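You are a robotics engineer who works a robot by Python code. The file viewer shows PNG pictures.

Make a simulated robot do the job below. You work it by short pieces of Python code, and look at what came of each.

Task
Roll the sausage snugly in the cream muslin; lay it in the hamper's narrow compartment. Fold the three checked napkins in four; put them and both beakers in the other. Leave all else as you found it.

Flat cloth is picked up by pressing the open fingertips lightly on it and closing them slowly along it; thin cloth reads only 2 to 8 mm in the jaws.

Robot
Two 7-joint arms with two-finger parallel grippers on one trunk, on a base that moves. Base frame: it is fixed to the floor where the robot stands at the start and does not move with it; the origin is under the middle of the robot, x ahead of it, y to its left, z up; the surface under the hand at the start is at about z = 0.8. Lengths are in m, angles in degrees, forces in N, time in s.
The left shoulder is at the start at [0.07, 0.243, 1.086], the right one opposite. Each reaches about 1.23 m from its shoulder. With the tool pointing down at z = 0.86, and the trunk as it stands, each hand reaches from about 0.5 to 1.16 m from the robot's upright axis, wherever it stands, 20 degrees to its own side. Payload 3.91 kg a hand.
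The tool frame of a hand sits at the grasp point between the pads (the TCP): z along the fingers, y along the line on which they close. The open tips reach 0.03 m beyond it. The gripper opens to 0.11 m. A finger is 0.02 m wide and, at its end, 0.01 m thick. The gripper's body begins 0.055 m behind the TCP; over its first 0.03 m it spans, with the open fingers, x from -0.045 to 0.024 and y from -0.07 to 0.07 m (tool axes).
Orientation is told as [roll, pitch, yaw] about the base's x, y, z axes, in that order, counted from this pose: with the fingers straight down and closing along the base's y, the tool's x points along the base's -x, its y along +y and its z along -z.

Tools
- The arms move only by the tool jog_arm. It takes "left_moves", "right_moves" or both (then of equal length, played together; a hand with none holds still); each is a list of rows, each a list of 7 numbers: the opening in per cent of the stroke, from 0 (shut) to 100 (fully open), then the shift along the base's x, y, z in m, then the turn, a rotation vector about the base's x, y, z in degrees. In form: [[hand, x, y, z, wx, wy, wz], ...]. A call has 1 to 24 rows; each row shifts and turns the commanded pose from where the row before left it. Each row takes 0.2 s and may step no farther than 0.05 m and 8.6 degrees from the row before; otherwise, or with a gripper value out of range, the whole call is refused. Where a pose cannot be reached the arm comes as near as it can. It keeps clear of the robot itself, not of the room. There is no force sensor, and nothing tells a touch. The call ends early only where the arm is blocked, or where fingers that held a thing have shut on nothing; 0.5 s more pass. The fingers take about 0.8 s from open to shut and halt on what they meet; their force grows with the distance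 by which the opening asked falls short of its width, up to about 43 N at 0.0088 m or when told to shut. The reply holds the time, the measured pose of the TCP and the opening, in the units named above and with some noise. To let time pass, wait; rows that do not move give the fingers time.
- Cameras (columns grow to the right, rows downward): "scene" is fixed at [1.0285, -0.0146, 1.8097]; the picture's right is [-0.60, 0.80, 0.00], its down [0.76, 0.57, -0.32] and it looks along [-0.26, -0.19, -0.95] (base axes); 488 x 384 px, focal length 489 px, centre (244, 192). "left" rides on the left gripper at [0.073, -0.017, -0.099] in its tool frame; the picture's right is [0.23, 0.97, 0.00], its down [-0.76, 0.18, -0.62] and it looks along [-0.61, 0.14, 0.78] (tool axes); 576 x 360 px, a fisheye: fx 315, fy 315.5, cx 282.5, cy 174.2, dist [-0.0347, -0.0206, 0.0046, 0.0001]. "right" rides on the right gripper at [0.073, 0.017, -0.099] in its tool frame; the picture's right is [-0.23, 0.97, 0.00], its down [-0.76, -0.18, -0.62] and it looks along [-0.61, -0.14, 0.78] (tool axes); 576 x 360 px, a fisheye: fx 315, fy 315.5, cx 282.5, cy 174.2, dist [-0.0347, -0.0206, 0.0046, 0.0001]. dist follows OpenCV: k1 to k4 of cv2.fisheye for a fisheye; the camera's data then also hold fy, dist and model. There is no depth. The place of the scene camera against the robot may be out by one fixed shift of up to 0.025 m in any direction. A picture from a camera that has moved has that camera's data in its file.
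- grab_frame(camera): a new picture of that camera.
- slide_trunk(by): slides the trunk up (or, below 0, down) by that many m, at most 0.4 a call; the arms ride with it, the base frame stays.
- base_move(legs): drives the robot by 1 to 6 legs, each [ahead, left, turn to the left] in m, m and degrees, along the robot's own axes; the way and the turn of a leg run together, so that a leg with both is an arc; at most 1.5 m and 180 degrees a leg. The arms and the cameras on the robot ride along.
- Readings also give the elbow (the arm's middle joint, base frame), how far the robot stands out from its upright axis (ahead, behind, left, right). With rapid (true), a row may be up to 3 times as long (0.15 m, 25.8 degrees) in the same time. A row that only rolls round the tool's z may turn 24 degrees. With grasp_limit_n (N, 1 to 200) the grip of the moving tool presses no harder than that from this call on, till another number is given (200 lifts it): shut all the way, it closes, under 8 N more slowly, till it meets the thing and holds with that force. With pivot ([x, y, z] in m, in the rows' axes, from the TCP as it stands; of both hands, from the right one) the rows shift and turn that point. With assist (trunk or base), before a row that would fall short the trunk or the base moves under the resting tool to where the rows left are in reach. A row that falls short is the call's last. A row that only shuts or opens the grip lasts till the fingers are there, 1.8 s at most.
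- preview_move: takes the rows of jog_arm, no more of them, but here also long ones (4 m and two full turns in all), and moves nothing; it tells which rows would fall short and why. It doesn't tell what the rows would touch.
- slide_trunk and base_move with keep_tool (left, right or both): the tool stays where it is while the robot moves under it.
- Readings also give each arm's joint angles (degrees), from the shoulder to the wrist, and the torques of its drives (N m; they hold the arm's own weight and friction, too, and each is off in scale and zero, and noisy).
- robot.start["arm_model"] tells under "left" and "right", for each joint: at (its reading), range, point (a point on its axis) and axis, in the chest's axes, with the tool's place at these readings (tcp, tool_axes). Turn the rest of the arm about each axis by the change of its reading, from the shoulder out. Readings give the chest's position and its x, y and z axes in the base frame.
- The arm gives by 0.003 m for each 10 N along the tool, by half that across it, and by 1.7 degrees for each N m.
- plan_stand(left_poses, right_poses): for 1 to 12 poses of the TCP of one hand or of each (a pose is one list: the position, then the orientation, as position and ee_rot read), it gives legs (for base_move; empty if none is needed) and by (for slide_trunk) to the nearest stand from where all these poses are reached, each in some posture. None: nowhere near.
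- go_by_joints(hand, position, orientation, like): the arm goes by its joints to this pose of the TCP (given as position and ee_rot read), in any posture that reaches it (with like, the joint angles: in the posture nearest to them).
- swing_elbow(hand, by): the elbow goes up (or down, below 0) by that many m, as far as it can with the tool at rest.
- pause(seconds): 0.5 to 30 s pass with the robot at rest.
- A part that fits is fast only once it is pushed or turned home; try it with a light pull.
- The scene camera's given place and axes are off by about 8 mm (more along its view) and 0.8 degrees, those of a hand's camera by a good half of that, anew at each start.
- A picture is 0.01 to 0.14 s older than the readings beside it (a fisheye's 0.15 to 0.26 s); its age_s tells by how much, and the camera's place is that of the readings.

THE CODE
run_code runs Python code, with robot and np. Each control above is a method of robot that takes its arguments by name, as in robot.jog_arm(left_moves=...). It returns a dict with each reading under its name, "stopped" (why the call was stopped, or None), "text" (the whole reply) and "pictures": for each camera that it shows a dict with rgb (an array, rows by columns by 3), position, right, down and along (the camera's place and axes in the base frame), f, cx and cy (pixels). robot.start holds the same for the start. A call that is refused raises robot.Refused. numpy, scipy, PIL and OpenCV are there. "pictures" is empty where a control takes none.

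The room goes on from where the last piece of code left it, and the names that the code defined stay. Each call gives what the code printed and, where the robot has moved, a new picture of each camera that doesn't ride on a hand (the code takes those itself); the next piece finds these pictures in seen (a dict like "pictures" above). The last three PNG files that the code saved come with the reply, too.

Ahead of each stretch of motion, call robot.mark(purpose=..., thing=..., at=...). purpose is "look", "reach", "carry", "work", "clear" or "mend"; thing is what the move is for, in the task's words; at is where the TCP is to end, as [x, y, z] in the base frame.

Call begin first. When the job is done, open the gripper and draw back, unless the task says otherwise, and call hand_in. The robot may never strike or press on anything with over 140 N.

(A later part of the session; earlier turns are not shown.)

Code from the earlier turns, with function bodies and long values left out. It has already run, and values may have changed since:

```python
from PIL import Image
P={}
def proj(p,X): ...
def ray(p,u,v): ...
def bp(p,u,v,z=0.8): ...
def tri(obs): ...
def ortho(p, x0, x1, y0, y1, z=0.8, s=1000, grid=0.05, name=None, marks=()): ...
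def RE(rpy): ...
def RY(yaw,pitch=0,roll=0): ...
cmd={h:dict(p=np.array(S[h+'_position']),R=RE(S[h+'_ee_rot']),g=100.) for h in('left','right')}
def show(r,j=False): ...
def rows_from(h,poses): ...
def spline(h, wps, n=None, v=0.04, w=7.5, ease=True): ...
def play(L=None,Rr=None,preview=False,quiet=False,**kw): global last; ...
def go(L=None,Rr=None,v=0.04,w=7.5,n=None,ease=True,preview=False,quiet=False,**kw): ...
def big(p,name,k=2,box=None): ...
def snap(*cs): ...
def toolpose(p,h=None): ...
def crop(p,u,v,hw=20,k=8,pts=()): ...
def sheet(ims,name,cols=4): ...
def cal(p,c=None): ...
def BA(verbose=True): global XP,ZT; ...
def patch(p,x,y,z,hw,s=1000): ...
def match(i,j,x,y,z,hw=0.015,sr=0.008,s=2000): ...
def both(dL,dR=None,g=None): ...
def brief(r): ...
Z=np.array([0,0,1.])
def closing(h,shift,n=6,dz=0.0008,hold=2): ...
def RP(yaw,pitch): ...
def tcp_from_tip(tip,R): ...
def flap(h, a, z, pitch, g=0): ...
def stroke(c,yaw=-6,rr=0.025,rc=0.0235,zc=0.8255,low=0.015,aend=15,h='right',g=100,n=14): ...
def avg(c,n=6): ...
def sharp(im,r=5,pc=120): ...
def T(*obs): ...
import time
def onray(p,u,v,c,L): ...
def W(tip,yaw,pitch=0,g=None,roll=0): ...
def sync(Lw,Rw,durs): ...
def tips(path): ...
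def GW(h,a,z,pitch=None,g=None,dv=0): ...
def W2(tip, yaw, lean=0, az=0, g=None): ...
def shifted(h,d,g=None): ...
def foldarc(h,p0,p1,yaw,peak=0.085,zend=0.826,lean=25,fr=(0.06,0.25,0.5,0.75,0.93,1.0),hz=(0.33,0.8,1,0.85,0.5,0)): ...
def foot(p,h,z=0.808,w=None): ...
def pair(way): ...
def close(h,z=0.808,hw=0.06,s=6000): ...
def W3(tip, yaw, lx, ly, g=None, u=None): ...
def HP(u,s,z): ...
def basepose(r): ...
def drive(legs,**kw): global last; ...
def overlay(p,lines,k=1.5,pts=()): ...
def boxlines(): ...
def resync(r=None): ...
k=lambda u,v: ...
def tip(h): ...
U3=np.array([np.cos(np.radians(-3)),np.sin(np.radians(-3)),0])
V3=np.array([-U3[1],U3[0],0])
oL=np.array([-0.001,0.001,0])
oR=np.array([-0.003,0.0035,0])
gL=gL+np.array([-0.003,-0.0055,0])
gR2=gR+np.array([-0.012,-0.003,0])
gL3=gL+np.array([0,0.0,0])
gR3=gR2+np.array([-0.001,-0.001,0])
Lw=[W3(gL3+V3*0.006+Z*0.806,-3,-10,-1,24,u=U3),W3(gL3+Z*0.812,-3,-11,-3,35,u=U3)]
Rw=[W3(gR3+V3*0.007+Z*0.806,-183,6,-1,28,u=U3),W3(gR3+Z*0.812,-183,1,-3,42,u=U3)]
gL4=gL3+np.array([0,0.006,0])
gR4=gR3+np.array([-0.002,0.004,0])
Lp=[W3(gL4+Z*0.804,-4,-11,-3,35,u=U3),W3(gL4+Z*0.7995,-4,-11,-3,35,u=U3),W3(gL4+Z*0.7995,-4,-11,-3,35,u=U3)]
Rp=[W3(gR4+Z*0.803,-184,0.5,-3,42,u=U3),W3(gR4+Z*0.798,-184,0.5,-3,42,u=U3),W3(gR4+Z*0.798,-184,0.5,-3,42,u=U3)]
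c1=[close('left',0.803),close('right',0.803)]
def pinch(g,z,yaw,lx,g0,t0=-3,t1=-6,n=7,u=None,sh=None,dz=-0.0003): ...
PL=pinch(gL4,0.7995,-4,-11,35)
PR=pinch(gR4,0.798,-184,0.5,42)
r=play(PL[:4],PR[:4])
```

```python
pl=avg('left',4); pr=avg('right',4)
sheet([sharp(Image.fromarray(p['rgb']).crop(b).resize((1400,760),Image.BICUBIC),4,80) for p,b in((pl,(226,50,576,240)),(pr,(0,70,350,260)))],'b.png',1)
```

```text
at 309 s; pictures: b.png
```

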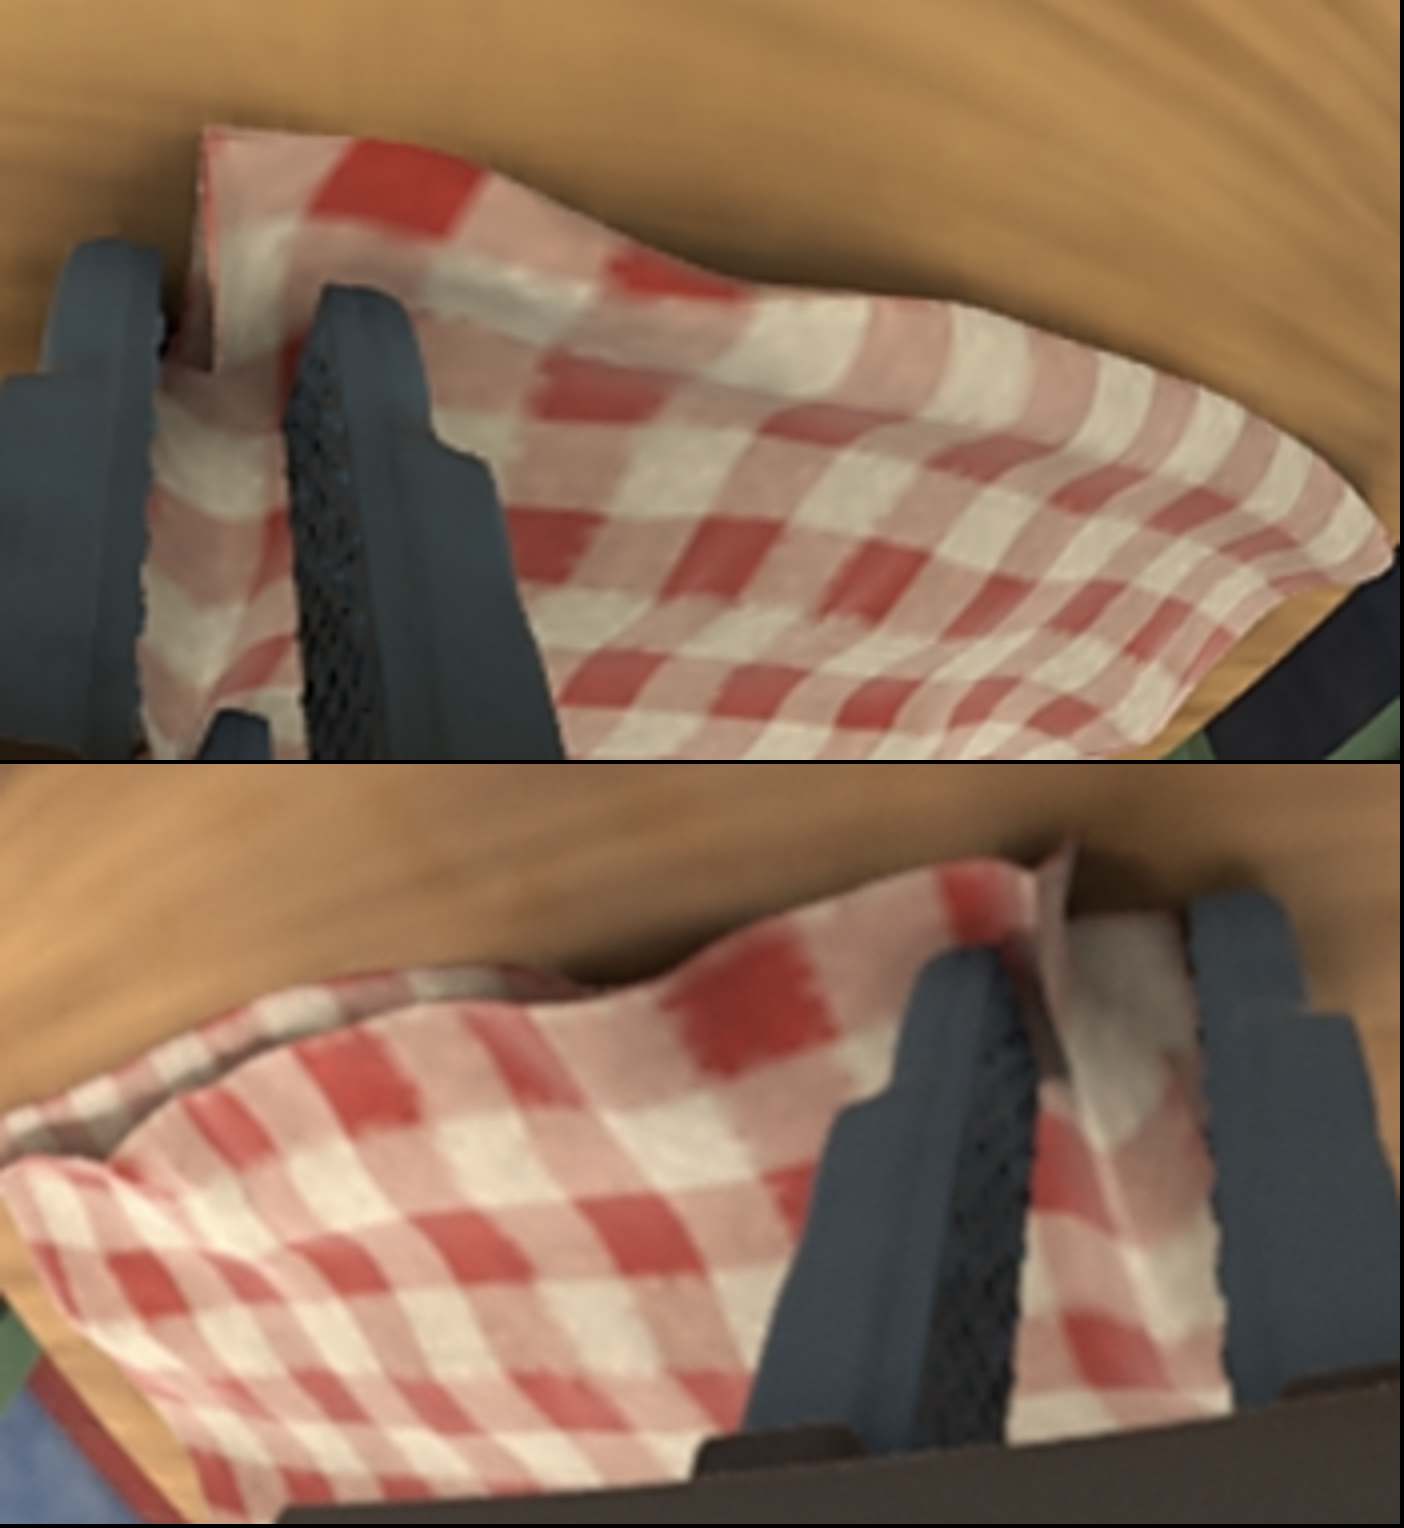

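```python
def ppose(yo,x,w,yaw,lx,h=0.0013,press=0.0017,u=None,tilt=None):
    # yo: point of the OUTER finger's face (cmd frame, on the table); the inner finger is w along +v
    u=U3 if u is None else u; v=np.array([-u[1],u[0],0])
    th=min(np.degrees(np.arcsin(h/(w+0.01))),5.0) if tilt is None else tilt
    depth=0.01*np.sin(np.radians(abs(lx)))+(w/2+0.01)*np.sin(np.radians(th))
    c=np.array([x,yo,0])+v*w/2
    return W3(c+Z*(0.7998+depth-0.0022-press),yaw,lx,-th,w/0.0011,u=u)
tl,tr=tip('left'),tip('right'); wl,wr=cmd['left']['g']*0.0011,cmd['right']['g']*0.0011
oLf=tl-V3*wl/2; oRf=tr-V3*wr/2; print(oLf,oRf,wl,wr)
w1l,w1r=0.029,0.032
Lp=[ppose(oLf[1],oLf[0],(wl+w1l)/2,-4,-11,tilt=5),ppose(oLf[1],oLf[0],w1l,-4,-11,tilt=5),ppose(oLf[1],oLf[0],w1l,-4,-11,tilt=4.5),ppose(oLf[1],oLf[0],w1l,-4,-11),ppose(oLf[1],oLf[0],w1l,-4,-11)]
Rp=[ppose(oRf[1],oRf[0],(wr+w1r)/2,-184,0.5,tilt=5),ppose(oRf[1],oRf[0],w1r,-184,0.5,tilt=5),ppose(oRf[1],oRf[0],w1r,-184,0.5,tilt=4.5),ppose(oRf[1],oRf[0],w1r,-184,0.5),ppose(oRf[1],oRf[0],w1r,-184,0.5)]
def sweep(o,w1,yaw,lx,fr,**k):
    out=[]
    for f in fr:
        w=w1*(1-f); q=o+V3*min(w1*f,w1-0.003); out.append(ppose(q[1],q[0],w,yaw,lx,**k))
    return out
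Lp+=sweep(oLf,w1l,-4,-11,[0.15,0.3,0.45]); Rp+=sweep(oRf,w1r,-184,0.5,[0.15,0.3,0.45])
print(np.round(tips(Lp),4)); print(np.round(tips(Rp),4))
r=play(Lp,Rp); brief(r); time.sleep(0.4)
sheet([close('left',0.803),close('right',0.803)],'c.png',2)
sheet([sharp(Image.fromarray(p['rgb']).crop(b).resize((1400,760),Image.BICUBIC),4,80) for p,b in((P['left'],(226,50,576,240)),(P['right'],(0,70,350,260)))],'b.png',1)
```

```text
[0.7021 0.2914 0.7993] [0.7971 0.2859 0.7978] 0.016500000000000004 0.0198
[[0.7027 0.3027 0.7997]
 [0.7029 0.3059 0.7999]
 [0.7029 0.3059 0.7997]
 [0.7029 0.3059 0.7986]
 [0.7029 0.3059 0.7986]
 [0.703  0.308  0.7986]
 [0.7031 0.3102 0.7987]
 [0.7032 0.3124 0.7987]]
[[0.7978 0.2989 0.798 ]
 [0.798  0.3019 0.7983]
 [0.798  0.3019 0.798 ]
 [0.798  0.3019 0.7968]
 [0.798  0.3019 0.7968]
 [0.7981 0.3043 0.7968]
 [0.7982 0.3067 0.7968]
 [0.7983 0.3091 0.7969]]
t 311.4 stop=None
 left p=[0.6965 0.3129 0.8321] rot=[3.1, -11.3, -4.6] w=0.0155  err=[-0.9  1.7  4. ]
 right p=[0.7951 0.3116 0.8311] rot=[-2.8, -1.0, 175.4] w=0.0172  err=[-3.4  3.9  4.3]
l z=0.8321 e=[-0.9  1.7  4. ] tq=[48.85, -3.05, 29.37, -2.88] w=0.0155 | r z=0.8311 e=[-3.4  3.9  4.3] tq=[42.39, -4.15, 14.37, -3.98] w=0.0172
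at 311 s; pictures: scene, c.png, b.png
```

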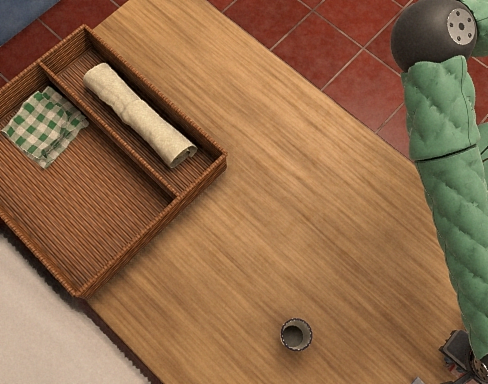

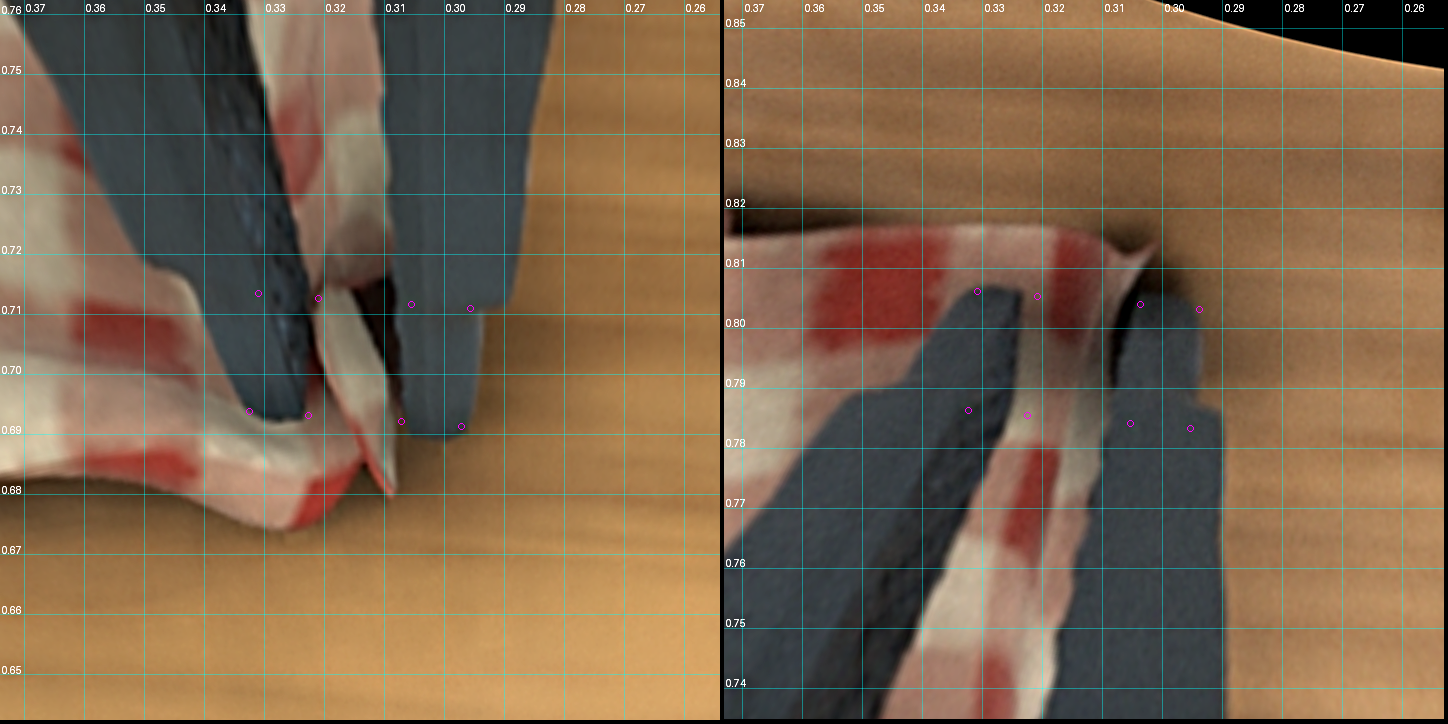

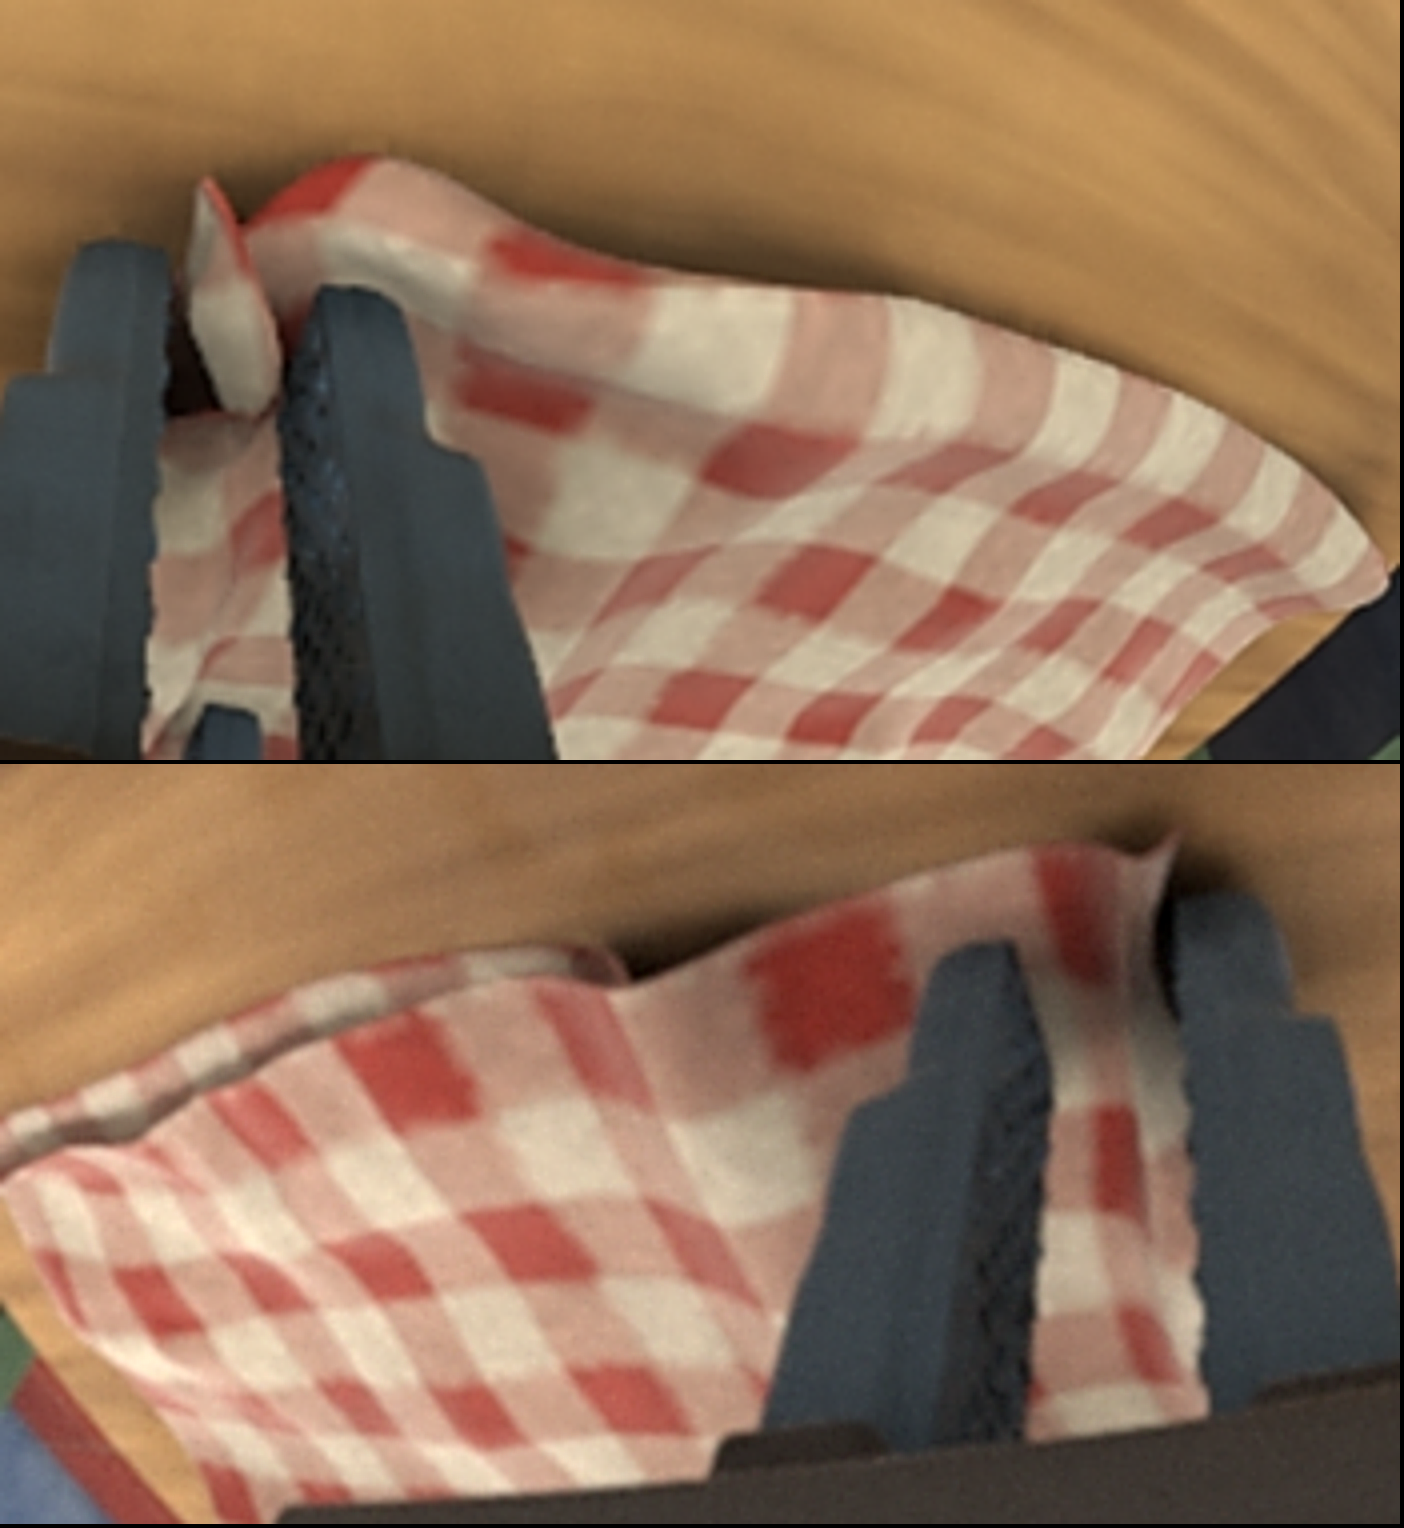

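```python
oL2=oLf+V3*w1l*0.45; oR2=oRf+V3*w1r*0.45; w2l,w2r=w1l*0.55,w1r*0.55
Lp=[ppose(oL2[1],oL2[0],w2l,-4,-11,tilt=1.5,press=0.0022)]*2+sweep(oL2,w2l,-4,-11,[0.25,0.5,0.75,1,1,1],tilt=1.5,press=0.0022)
Rp=[ppose(oR2[1],oR2[0],w2r,-184,0.5,tilt=0.8,press=0.0022)]*2+sweep(oR2,w2r,-184,0.5,[0.25,0.5,0.75,1,1,1],tilt=0.8,press=0.0022)
r=play(Lp,Rp); brief(r); time.sleep(0.4)
sheet([close('left',0.803),close('right',0.803)],'c.png',2)
sheet([sharp(Image.fromarray(p['rgb']).crop(b).resize((1400,760),Image.BICUBIC),4,80) for p,b in((P['left'],(226,50,576,240)),(P['right'],(0,70,350,260)))],'b.png',1)
```

```text
t 313.0 stop=None
 left p=[0.6964 0.3178 0.8324] rot=[2.1, -11.2, -4.6] w=0.0024  err=[-1.3  0.9  5.4]
 right p=[0.7958 0.3178 0.8314] rot=[-1.2, -0.8, 175.5] w=0.0041  err=[-3.1  3.3  5.8]
l z=0.8324 e=[-1.3  0.9  5.4] tq=[44.47, -1.96, 26.35, -3.48] w=0.0024 | r z=0.8314 e=[-3.1  3.3  5.8] tq=[40.25, -4.26, 13.82, -4.25] w=0.0041
at 313 s; pictures: scene, c.png, b.png
```

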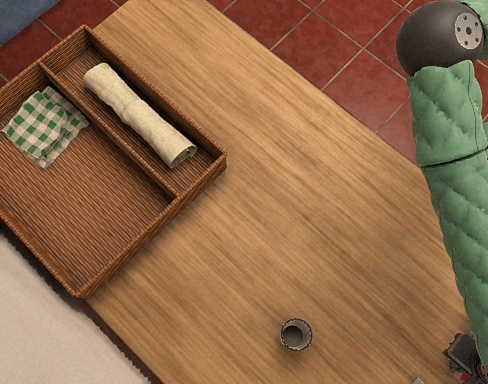

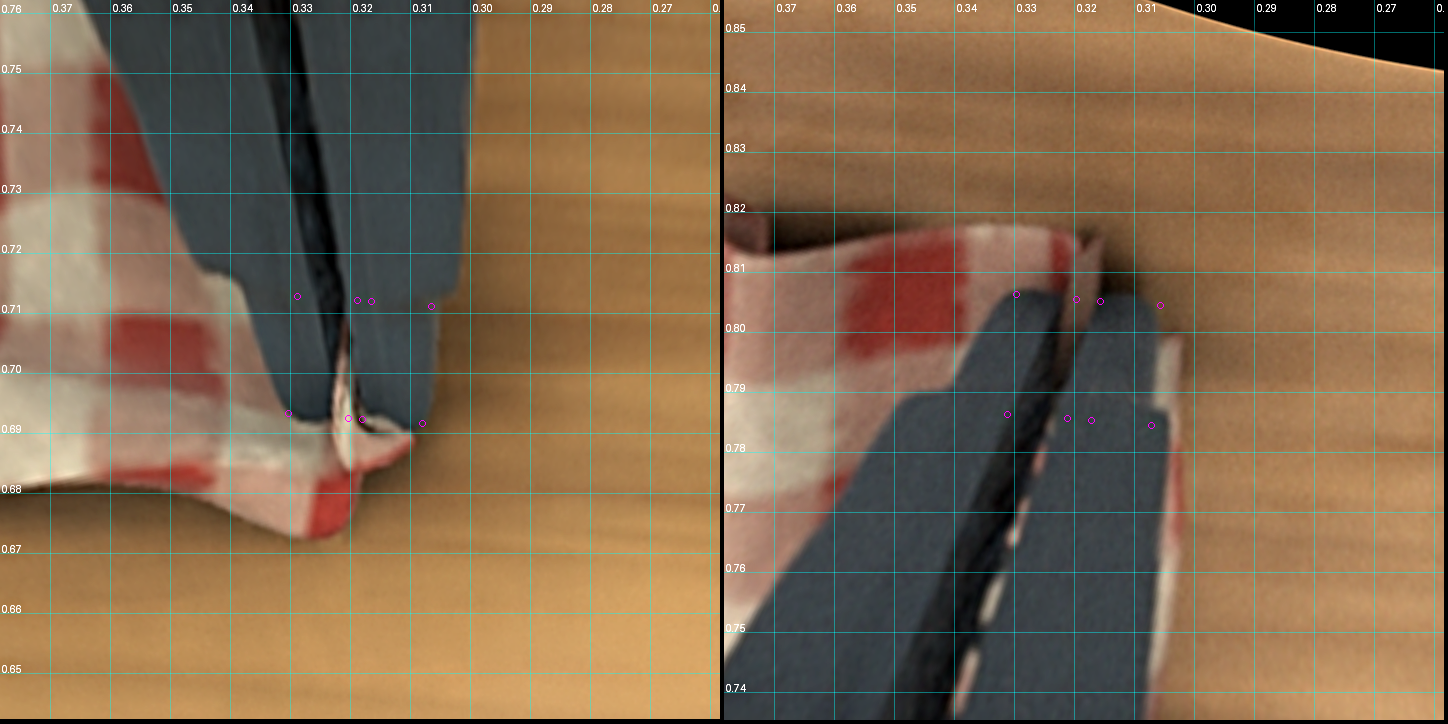

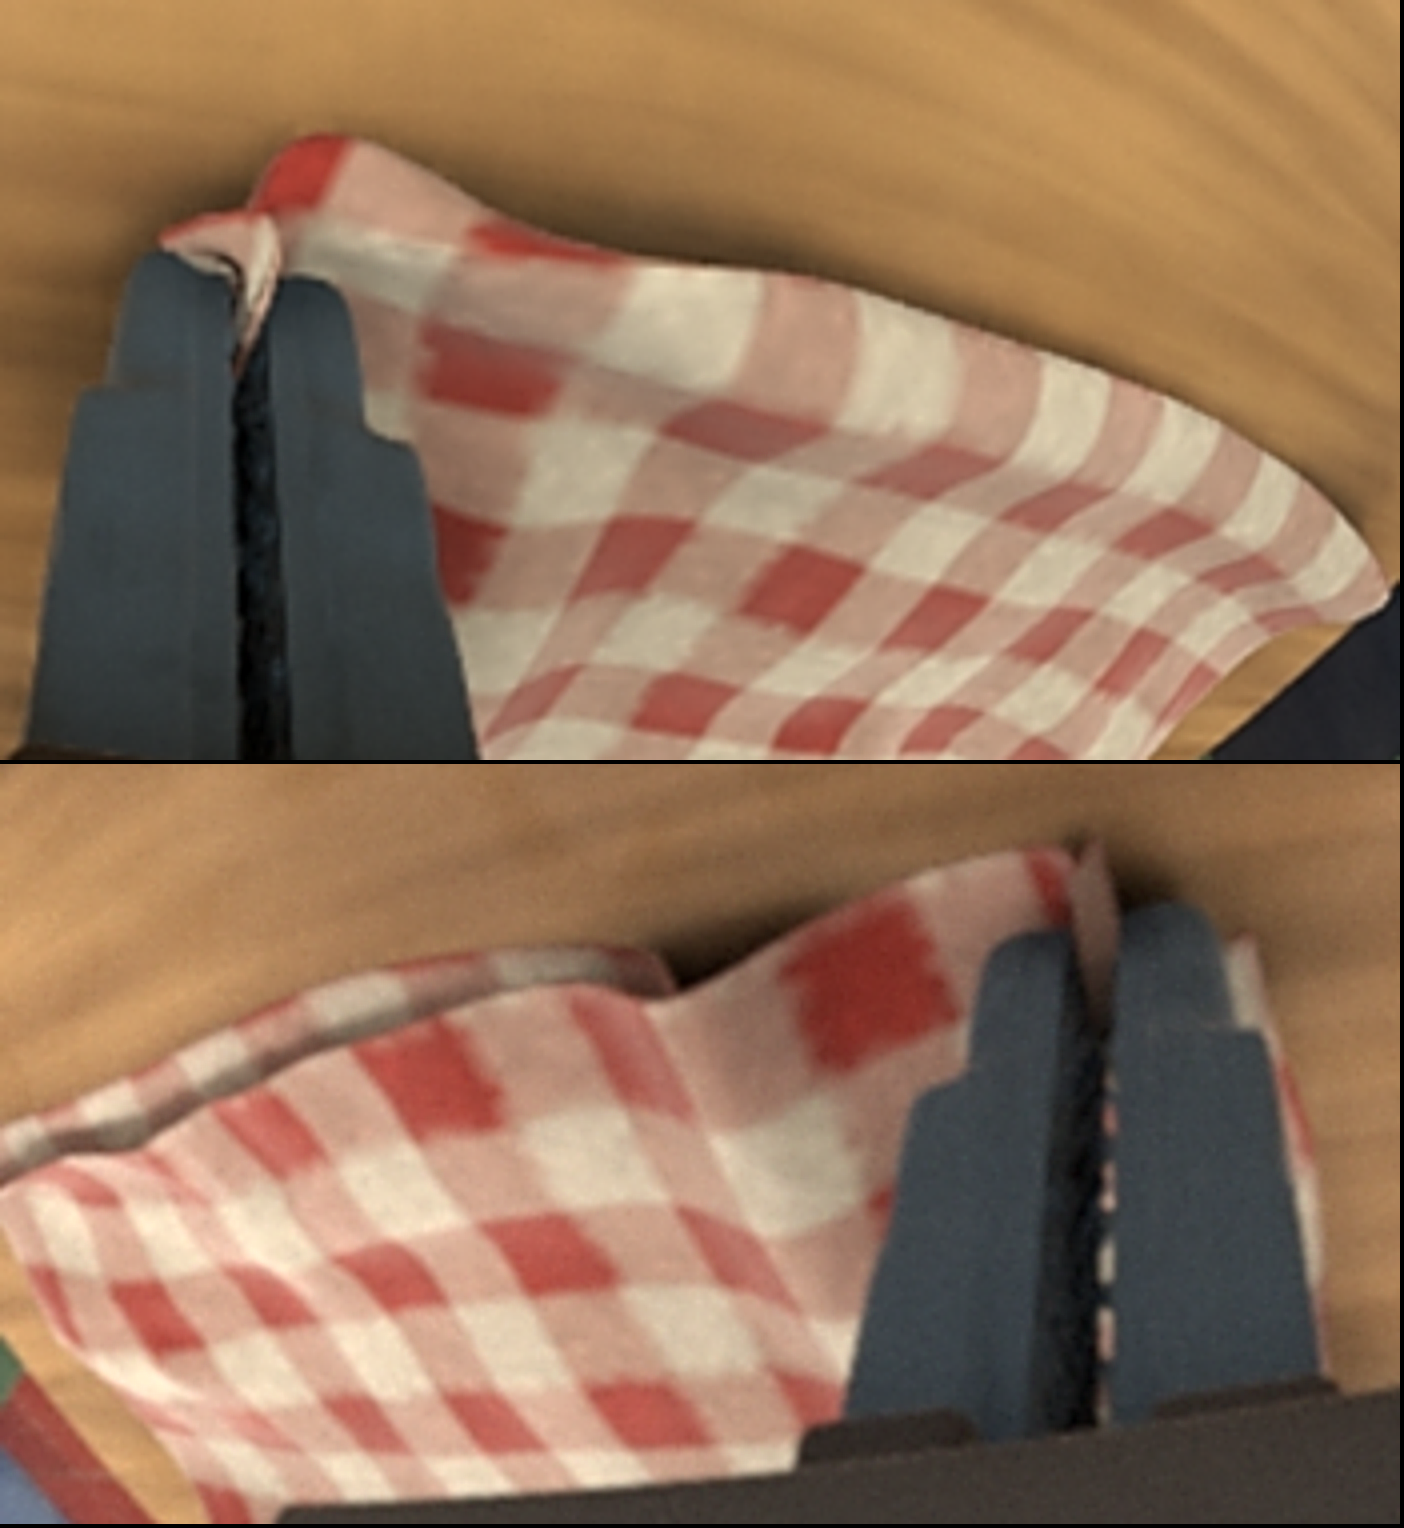

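```python
def arc3(p0,p1,yaw0,yaw1,lx0,lx1,ly0,ly1,peak=0.08,zend=0.824,fr=(0.06,0.25,0.5,0.75,0.93,1.0),hz=(0.33,0.8,1,0.85,0.5,0),u=None):
    u=U3 if u is None else u
    p0=np.r_[p0[:2],0];p1=np.r_[p1[:2],0]; out=[]
    for f,k in zip(fr,hz):
        z0=0.801+(zend-0.801)*f
        out.append(W3(p0+(p1-p0)*f+Z*(z0+k*(0.801+peak-z0)),yaw0+(yaw1-yaw0)*f,lx0+(lx1-lx0)*f,ly0+(ly1-ly0)*f,0,u=u))
    return out
robot.mark(purpose='work',thing='red checked napkin (second fold)',at=[0.812,0.52,0.852])
eL=np.array([0.718,0.510,0])-oL; eR=np.array([0.812,0.505,0])-oR
Lw=arc3(tip('left'),eL,-4,0,-11,-9,-1.5,27); Rw=arc3(tip('right'),eR,-184,-184,0.5,5,-1,27)
Lp,Rp=sync(Lw,Rw,[2,2.5,2.5,2.5,2.5,2.2])
r=play(Lp,Rp,preview=True)
if r['text'].startswith('every'):
    r=play(Lp,Rp); brief(r); time.sleep(0.5)
    ps=snap('scene','left','right')
    sheet([Image.fromarray(P[h]['rgb']).resize((1152,720),Image.BICUBIC) for h in('left','right')],'b.png',1)
    sheet([sharp(ortho(cal(P[h]),0.64,0.88,0.26,0.60,z=0.804,s=2600,grid=0.02)) for h in('left','right')],'a.png',2)
```

```text
every row is in reach
t 317.2 stop=None
 left p=[0.7138 0.524  0.8521] rot=[-27.2, -7.1, 3.6] w=0.0022  err=[-1.2  1.3  1.7]
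 right p=[0.8158 0.5188 0.8528] rot=[27.2, -4.0, 173.2] w=0.0019  err=[-2.5  3.9  2.2]
l z=0.8521 e=[-1.2  1.3  1.7] tq=[41.57, -1.68, 32.9, -0.25] w=0.0022 | r z=0.8528 e=[-2.5  3.9  2.2] tq=[51.2, 5.61, 12.9, -8.27] w=0.0019
at 317 s; pictures: scene, b.png, a.png
```

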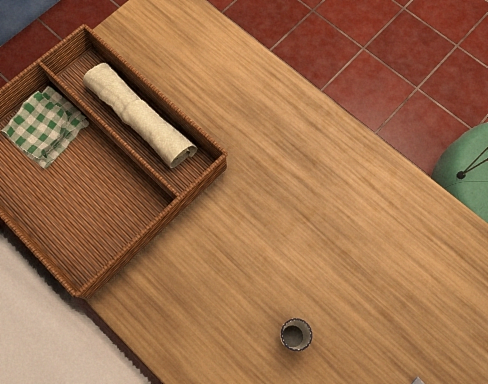

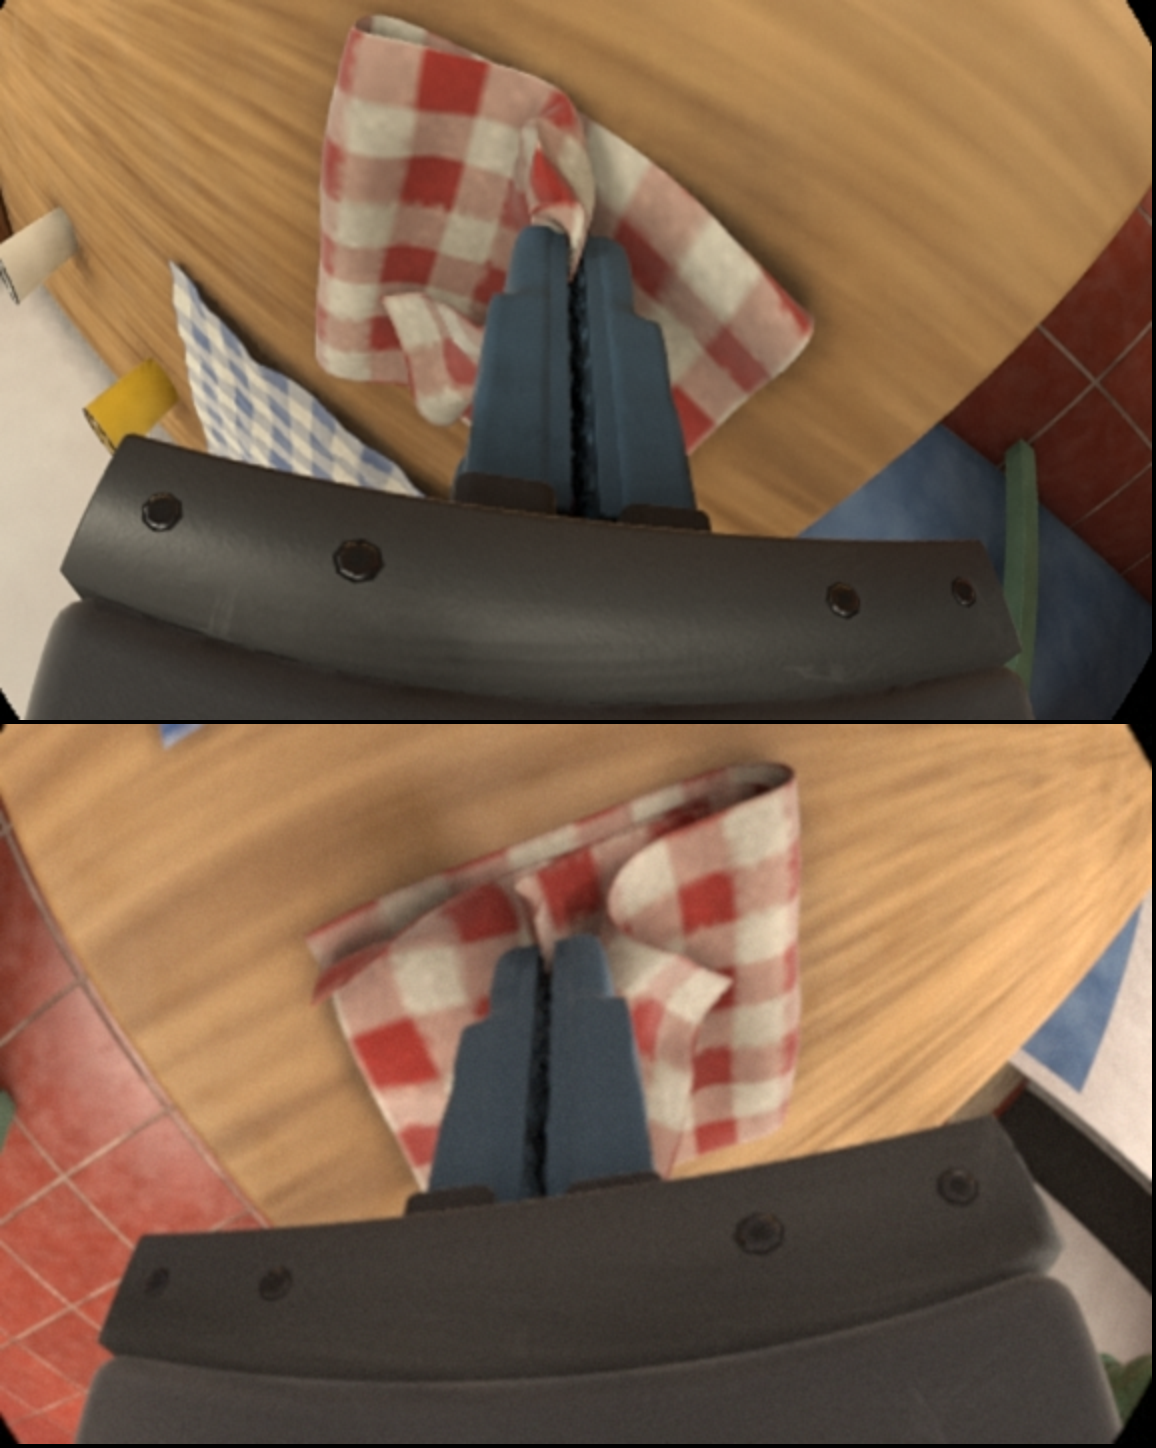

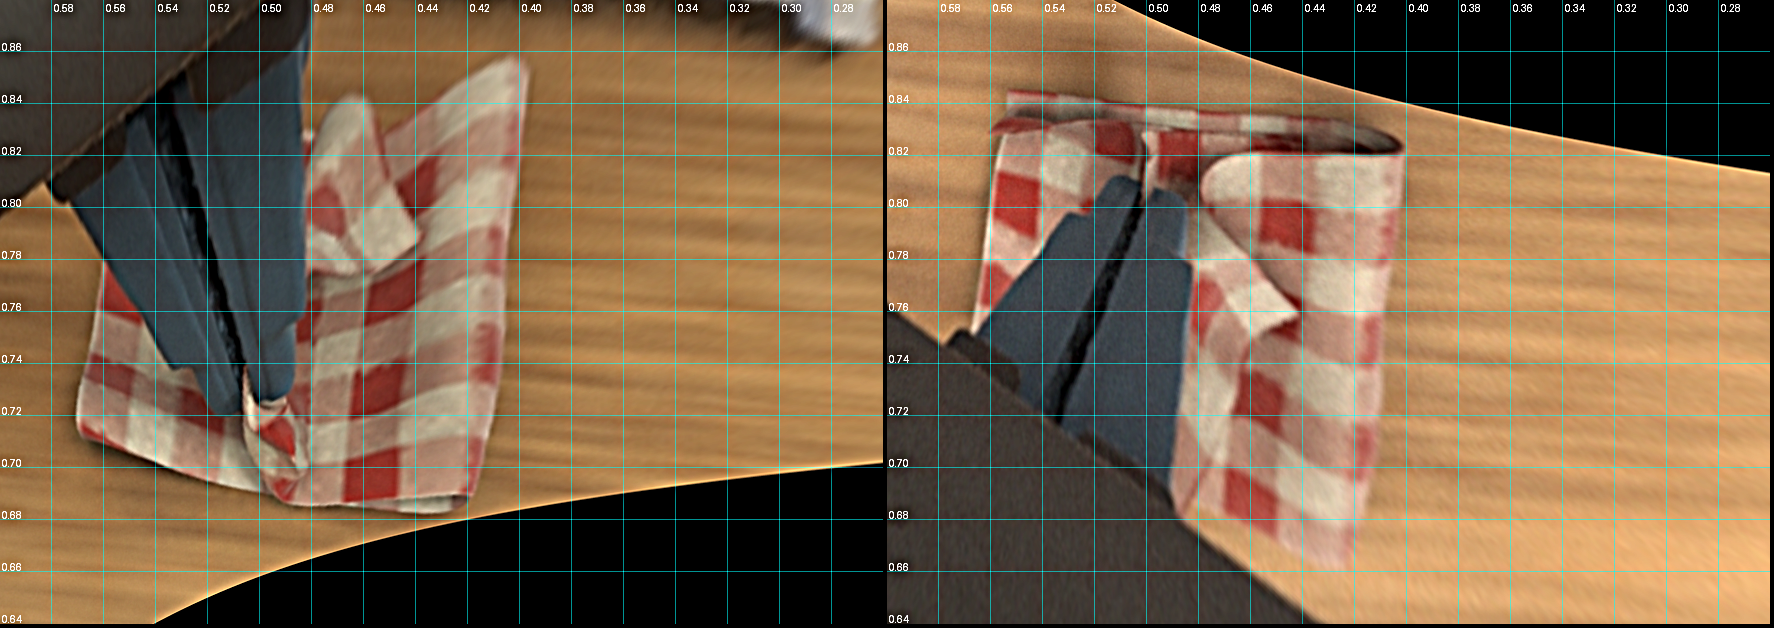

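```python
def mv(h,ds): return [shifted(h,V3*a+Z*z,g) for a,z,g in ds]
Lp=mv('left',[(0.004,0,0),(0.008,0,0),(0.012,0.001,12),(0.017,0.003,24),(0.021,0.004,26),(0.030,0.005,26),(0.042,0.006,26),(0.054,0.010,26),(0.058,0.025,26),(0.056,0.05,28)])
Rp=mv('right',[(0.008,0,0),(0.015,0,0),(0.019,0.001,12),(0.024,0.003,24),(0.028,0.004,26),(0.036,0.005,26),(0.047,0.006,26),(0.058,0.010,26),(0.061,0.025,26),(0.058,0.05,28)])
r=play(Lp,Rp); brief(r); time.sleep(0.8)
ps=snap('left','right')
sheet([Image.fromarray(P[h]['rgb']).resize((1152,720),Image.BICUBIC) for h in('left','right')],'b.png',1)
sheet([sharp(ortho(cal(P[h]),0.64,0.88,0.36,0.60,z=0.808,s=3400,grid=0.02)) for h in('left','right')],'a.png',2)
```

```text
t 319.9 stop=None
 left p=[0.7169 0.5805 0.9017] rot=[-27.4, -6.9, 3.6] w=0.0313  err=[-1.   1.9  1.3]
 right p=[0.8188 0.5767 0.9031] rot=[27.1, -3.9, 173.1] w=0.0320  err=[-2.6  3.9  2.5]
l z=0.9017 e=[-1.   1.9  1.3] tq=[40.78, -2.64, 33.66, -1.73] w=0.0313 | r z=0.9031 e=[-2.6  3.9  2.5] tq=[50.7, 7.7, 12.67, -8.97] w=0.0320
at 320 s; pictures: scene, b.png, a.png
```

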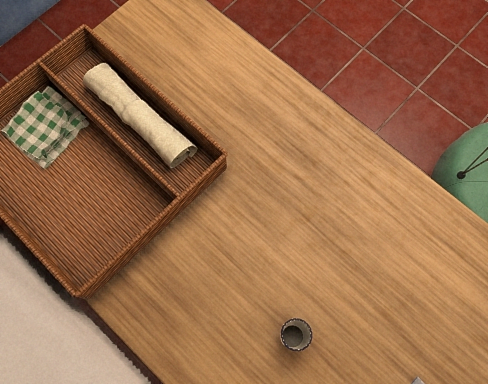

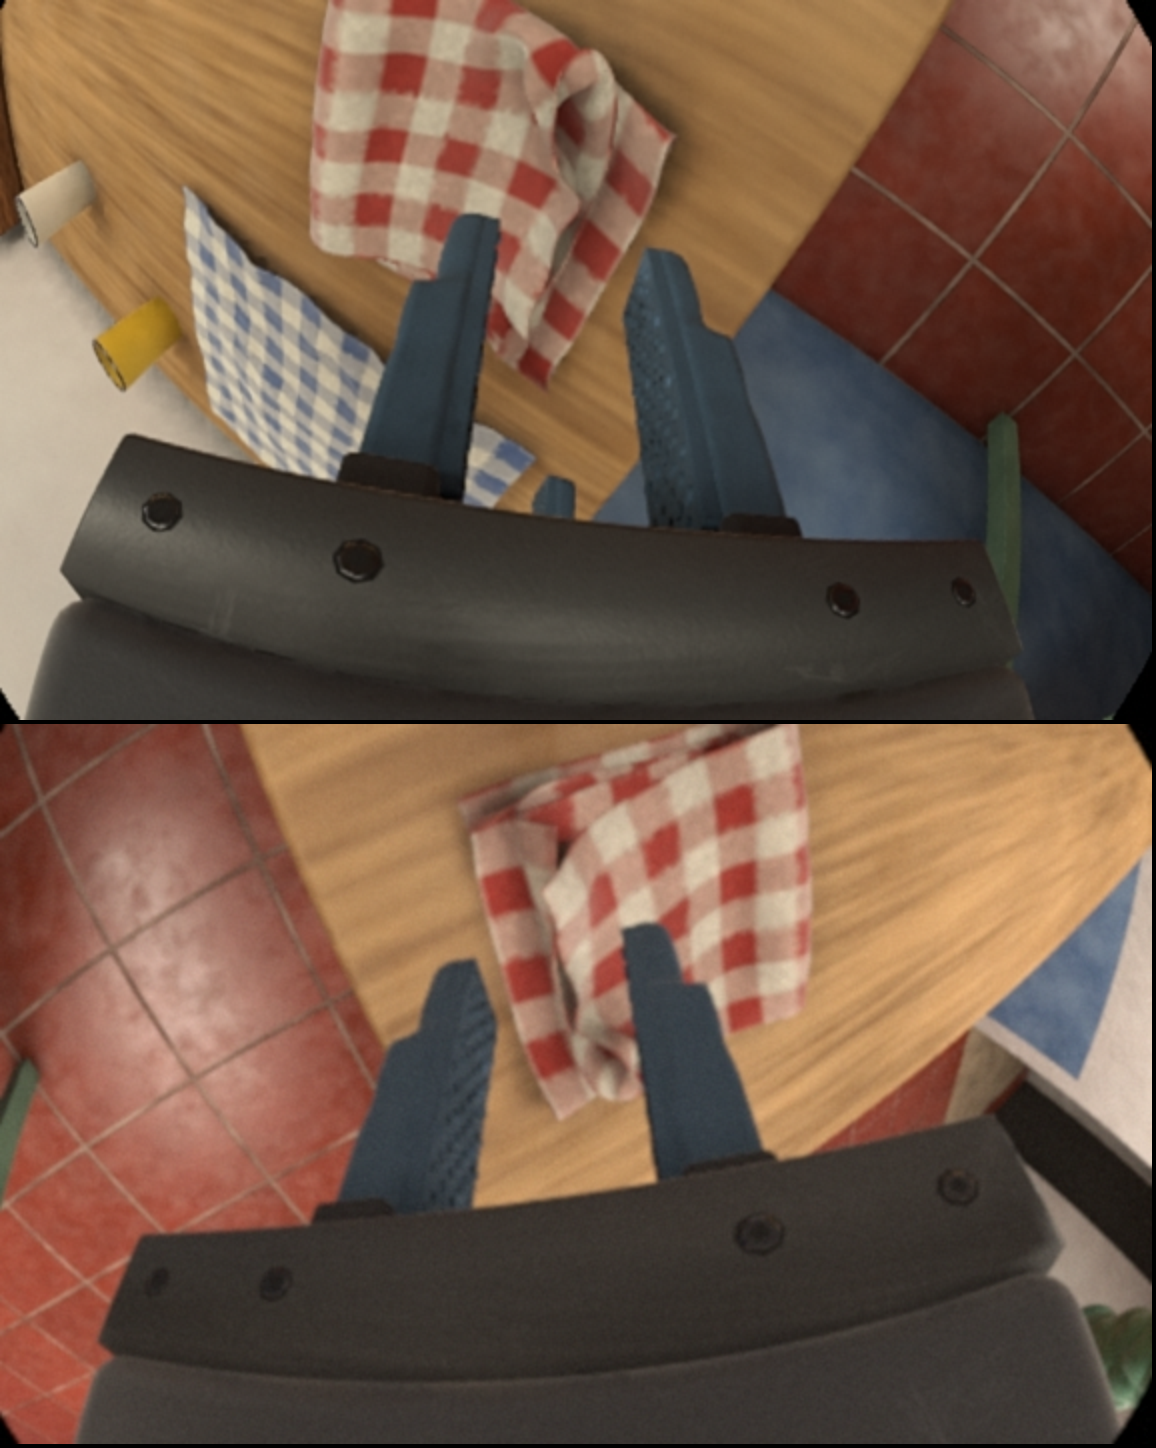

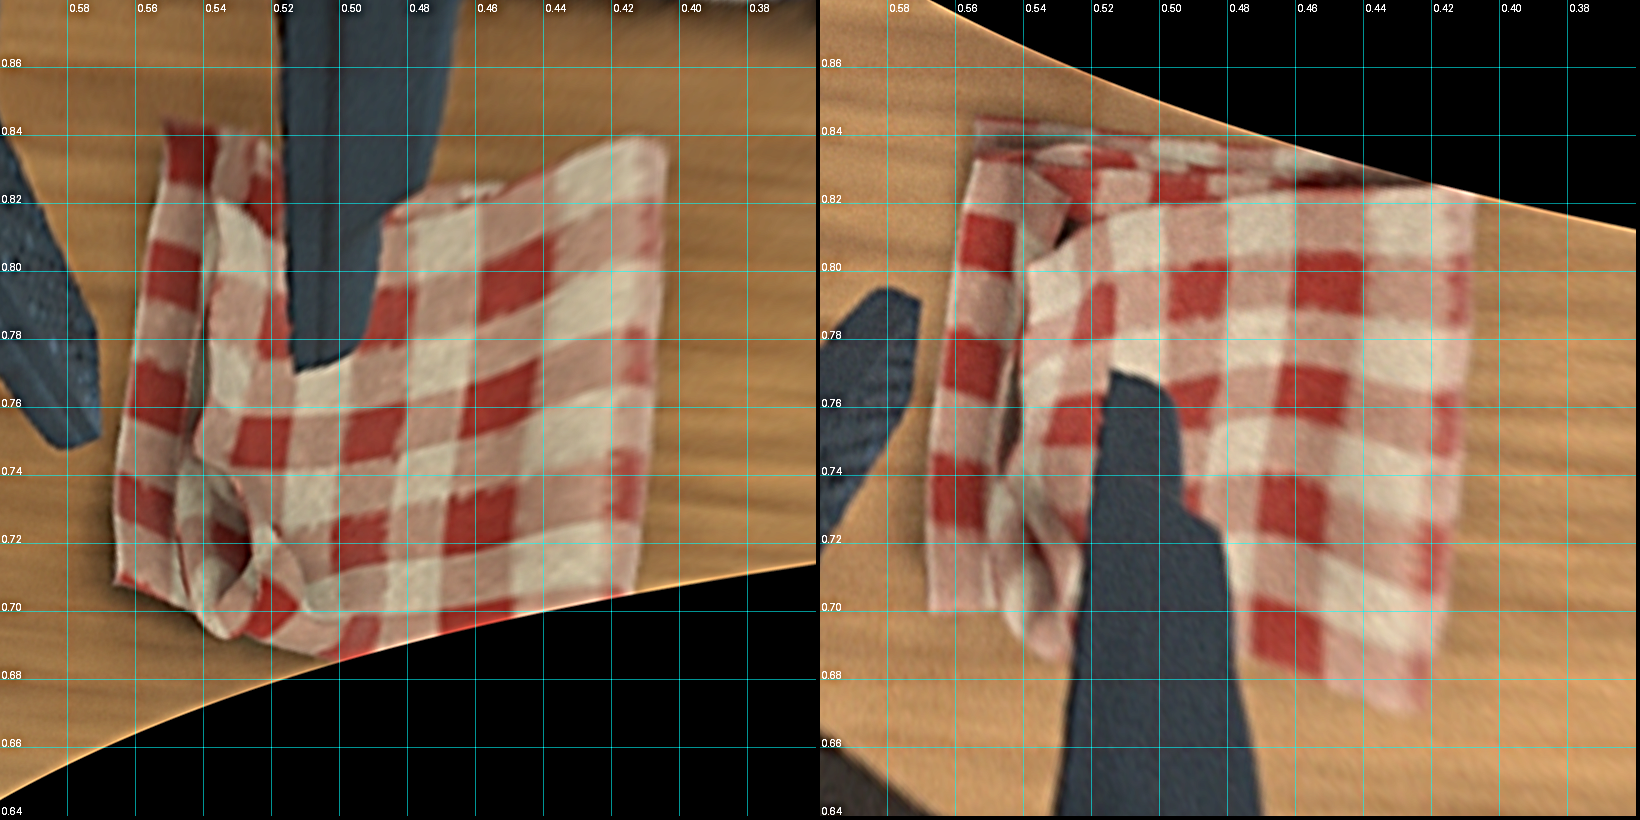

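```python
U5=np.array([np.cos(np.radians(-5)),np.sin(np.radians(-5)),0]); V5=np.array([-U5[1],U5[0],0])
gL=np.array([0.709,0.428,0])-oL; gR=np.array([0.807,0.419,0])-oR
robot.mark(purpose='reach',thing='folded red checked napkin',at=[0.704,0.427,0.832])
Lw=[W3([0.713,0.50,0.885],-3,-9,12,33,u=U5),W3(gL+Z*0.858,-5,-9,-2,36,u=U5)]
Rw=[W3([0.812,0.492,0.885],-185,6,12,33,u=U5),W3(gR+Z*0.858,-185,7,-2,36,u=U5)]
Lp,Rp=sync(Lw,Rw,[2.8,2.8])
r=play(Lp,Rp); time.sleep(0.4)
sheet([close('left',0.810),close('right',0.810)],'c.png',2)
sheet([Image.fromarray(P[h]['rgb']).resize((864,540),Image.BICUBIC) for h in('left','right')],'b.png',1)
```

```text
t 322.3 stop=None
 left p=[0.7044 0.4271 0.8895] rot=[2.2, -9.4, -5.5] w=0.0403  err=[-0.8  0.7  1.9]
 right p=[0.811  0.4167 0.89  ] rot=[-1.8, -7.6, 174.7] w=0.0389  err=[-2.6  2.6  2.2]
at 322 s; pictures: scene, c.png, b.png
```

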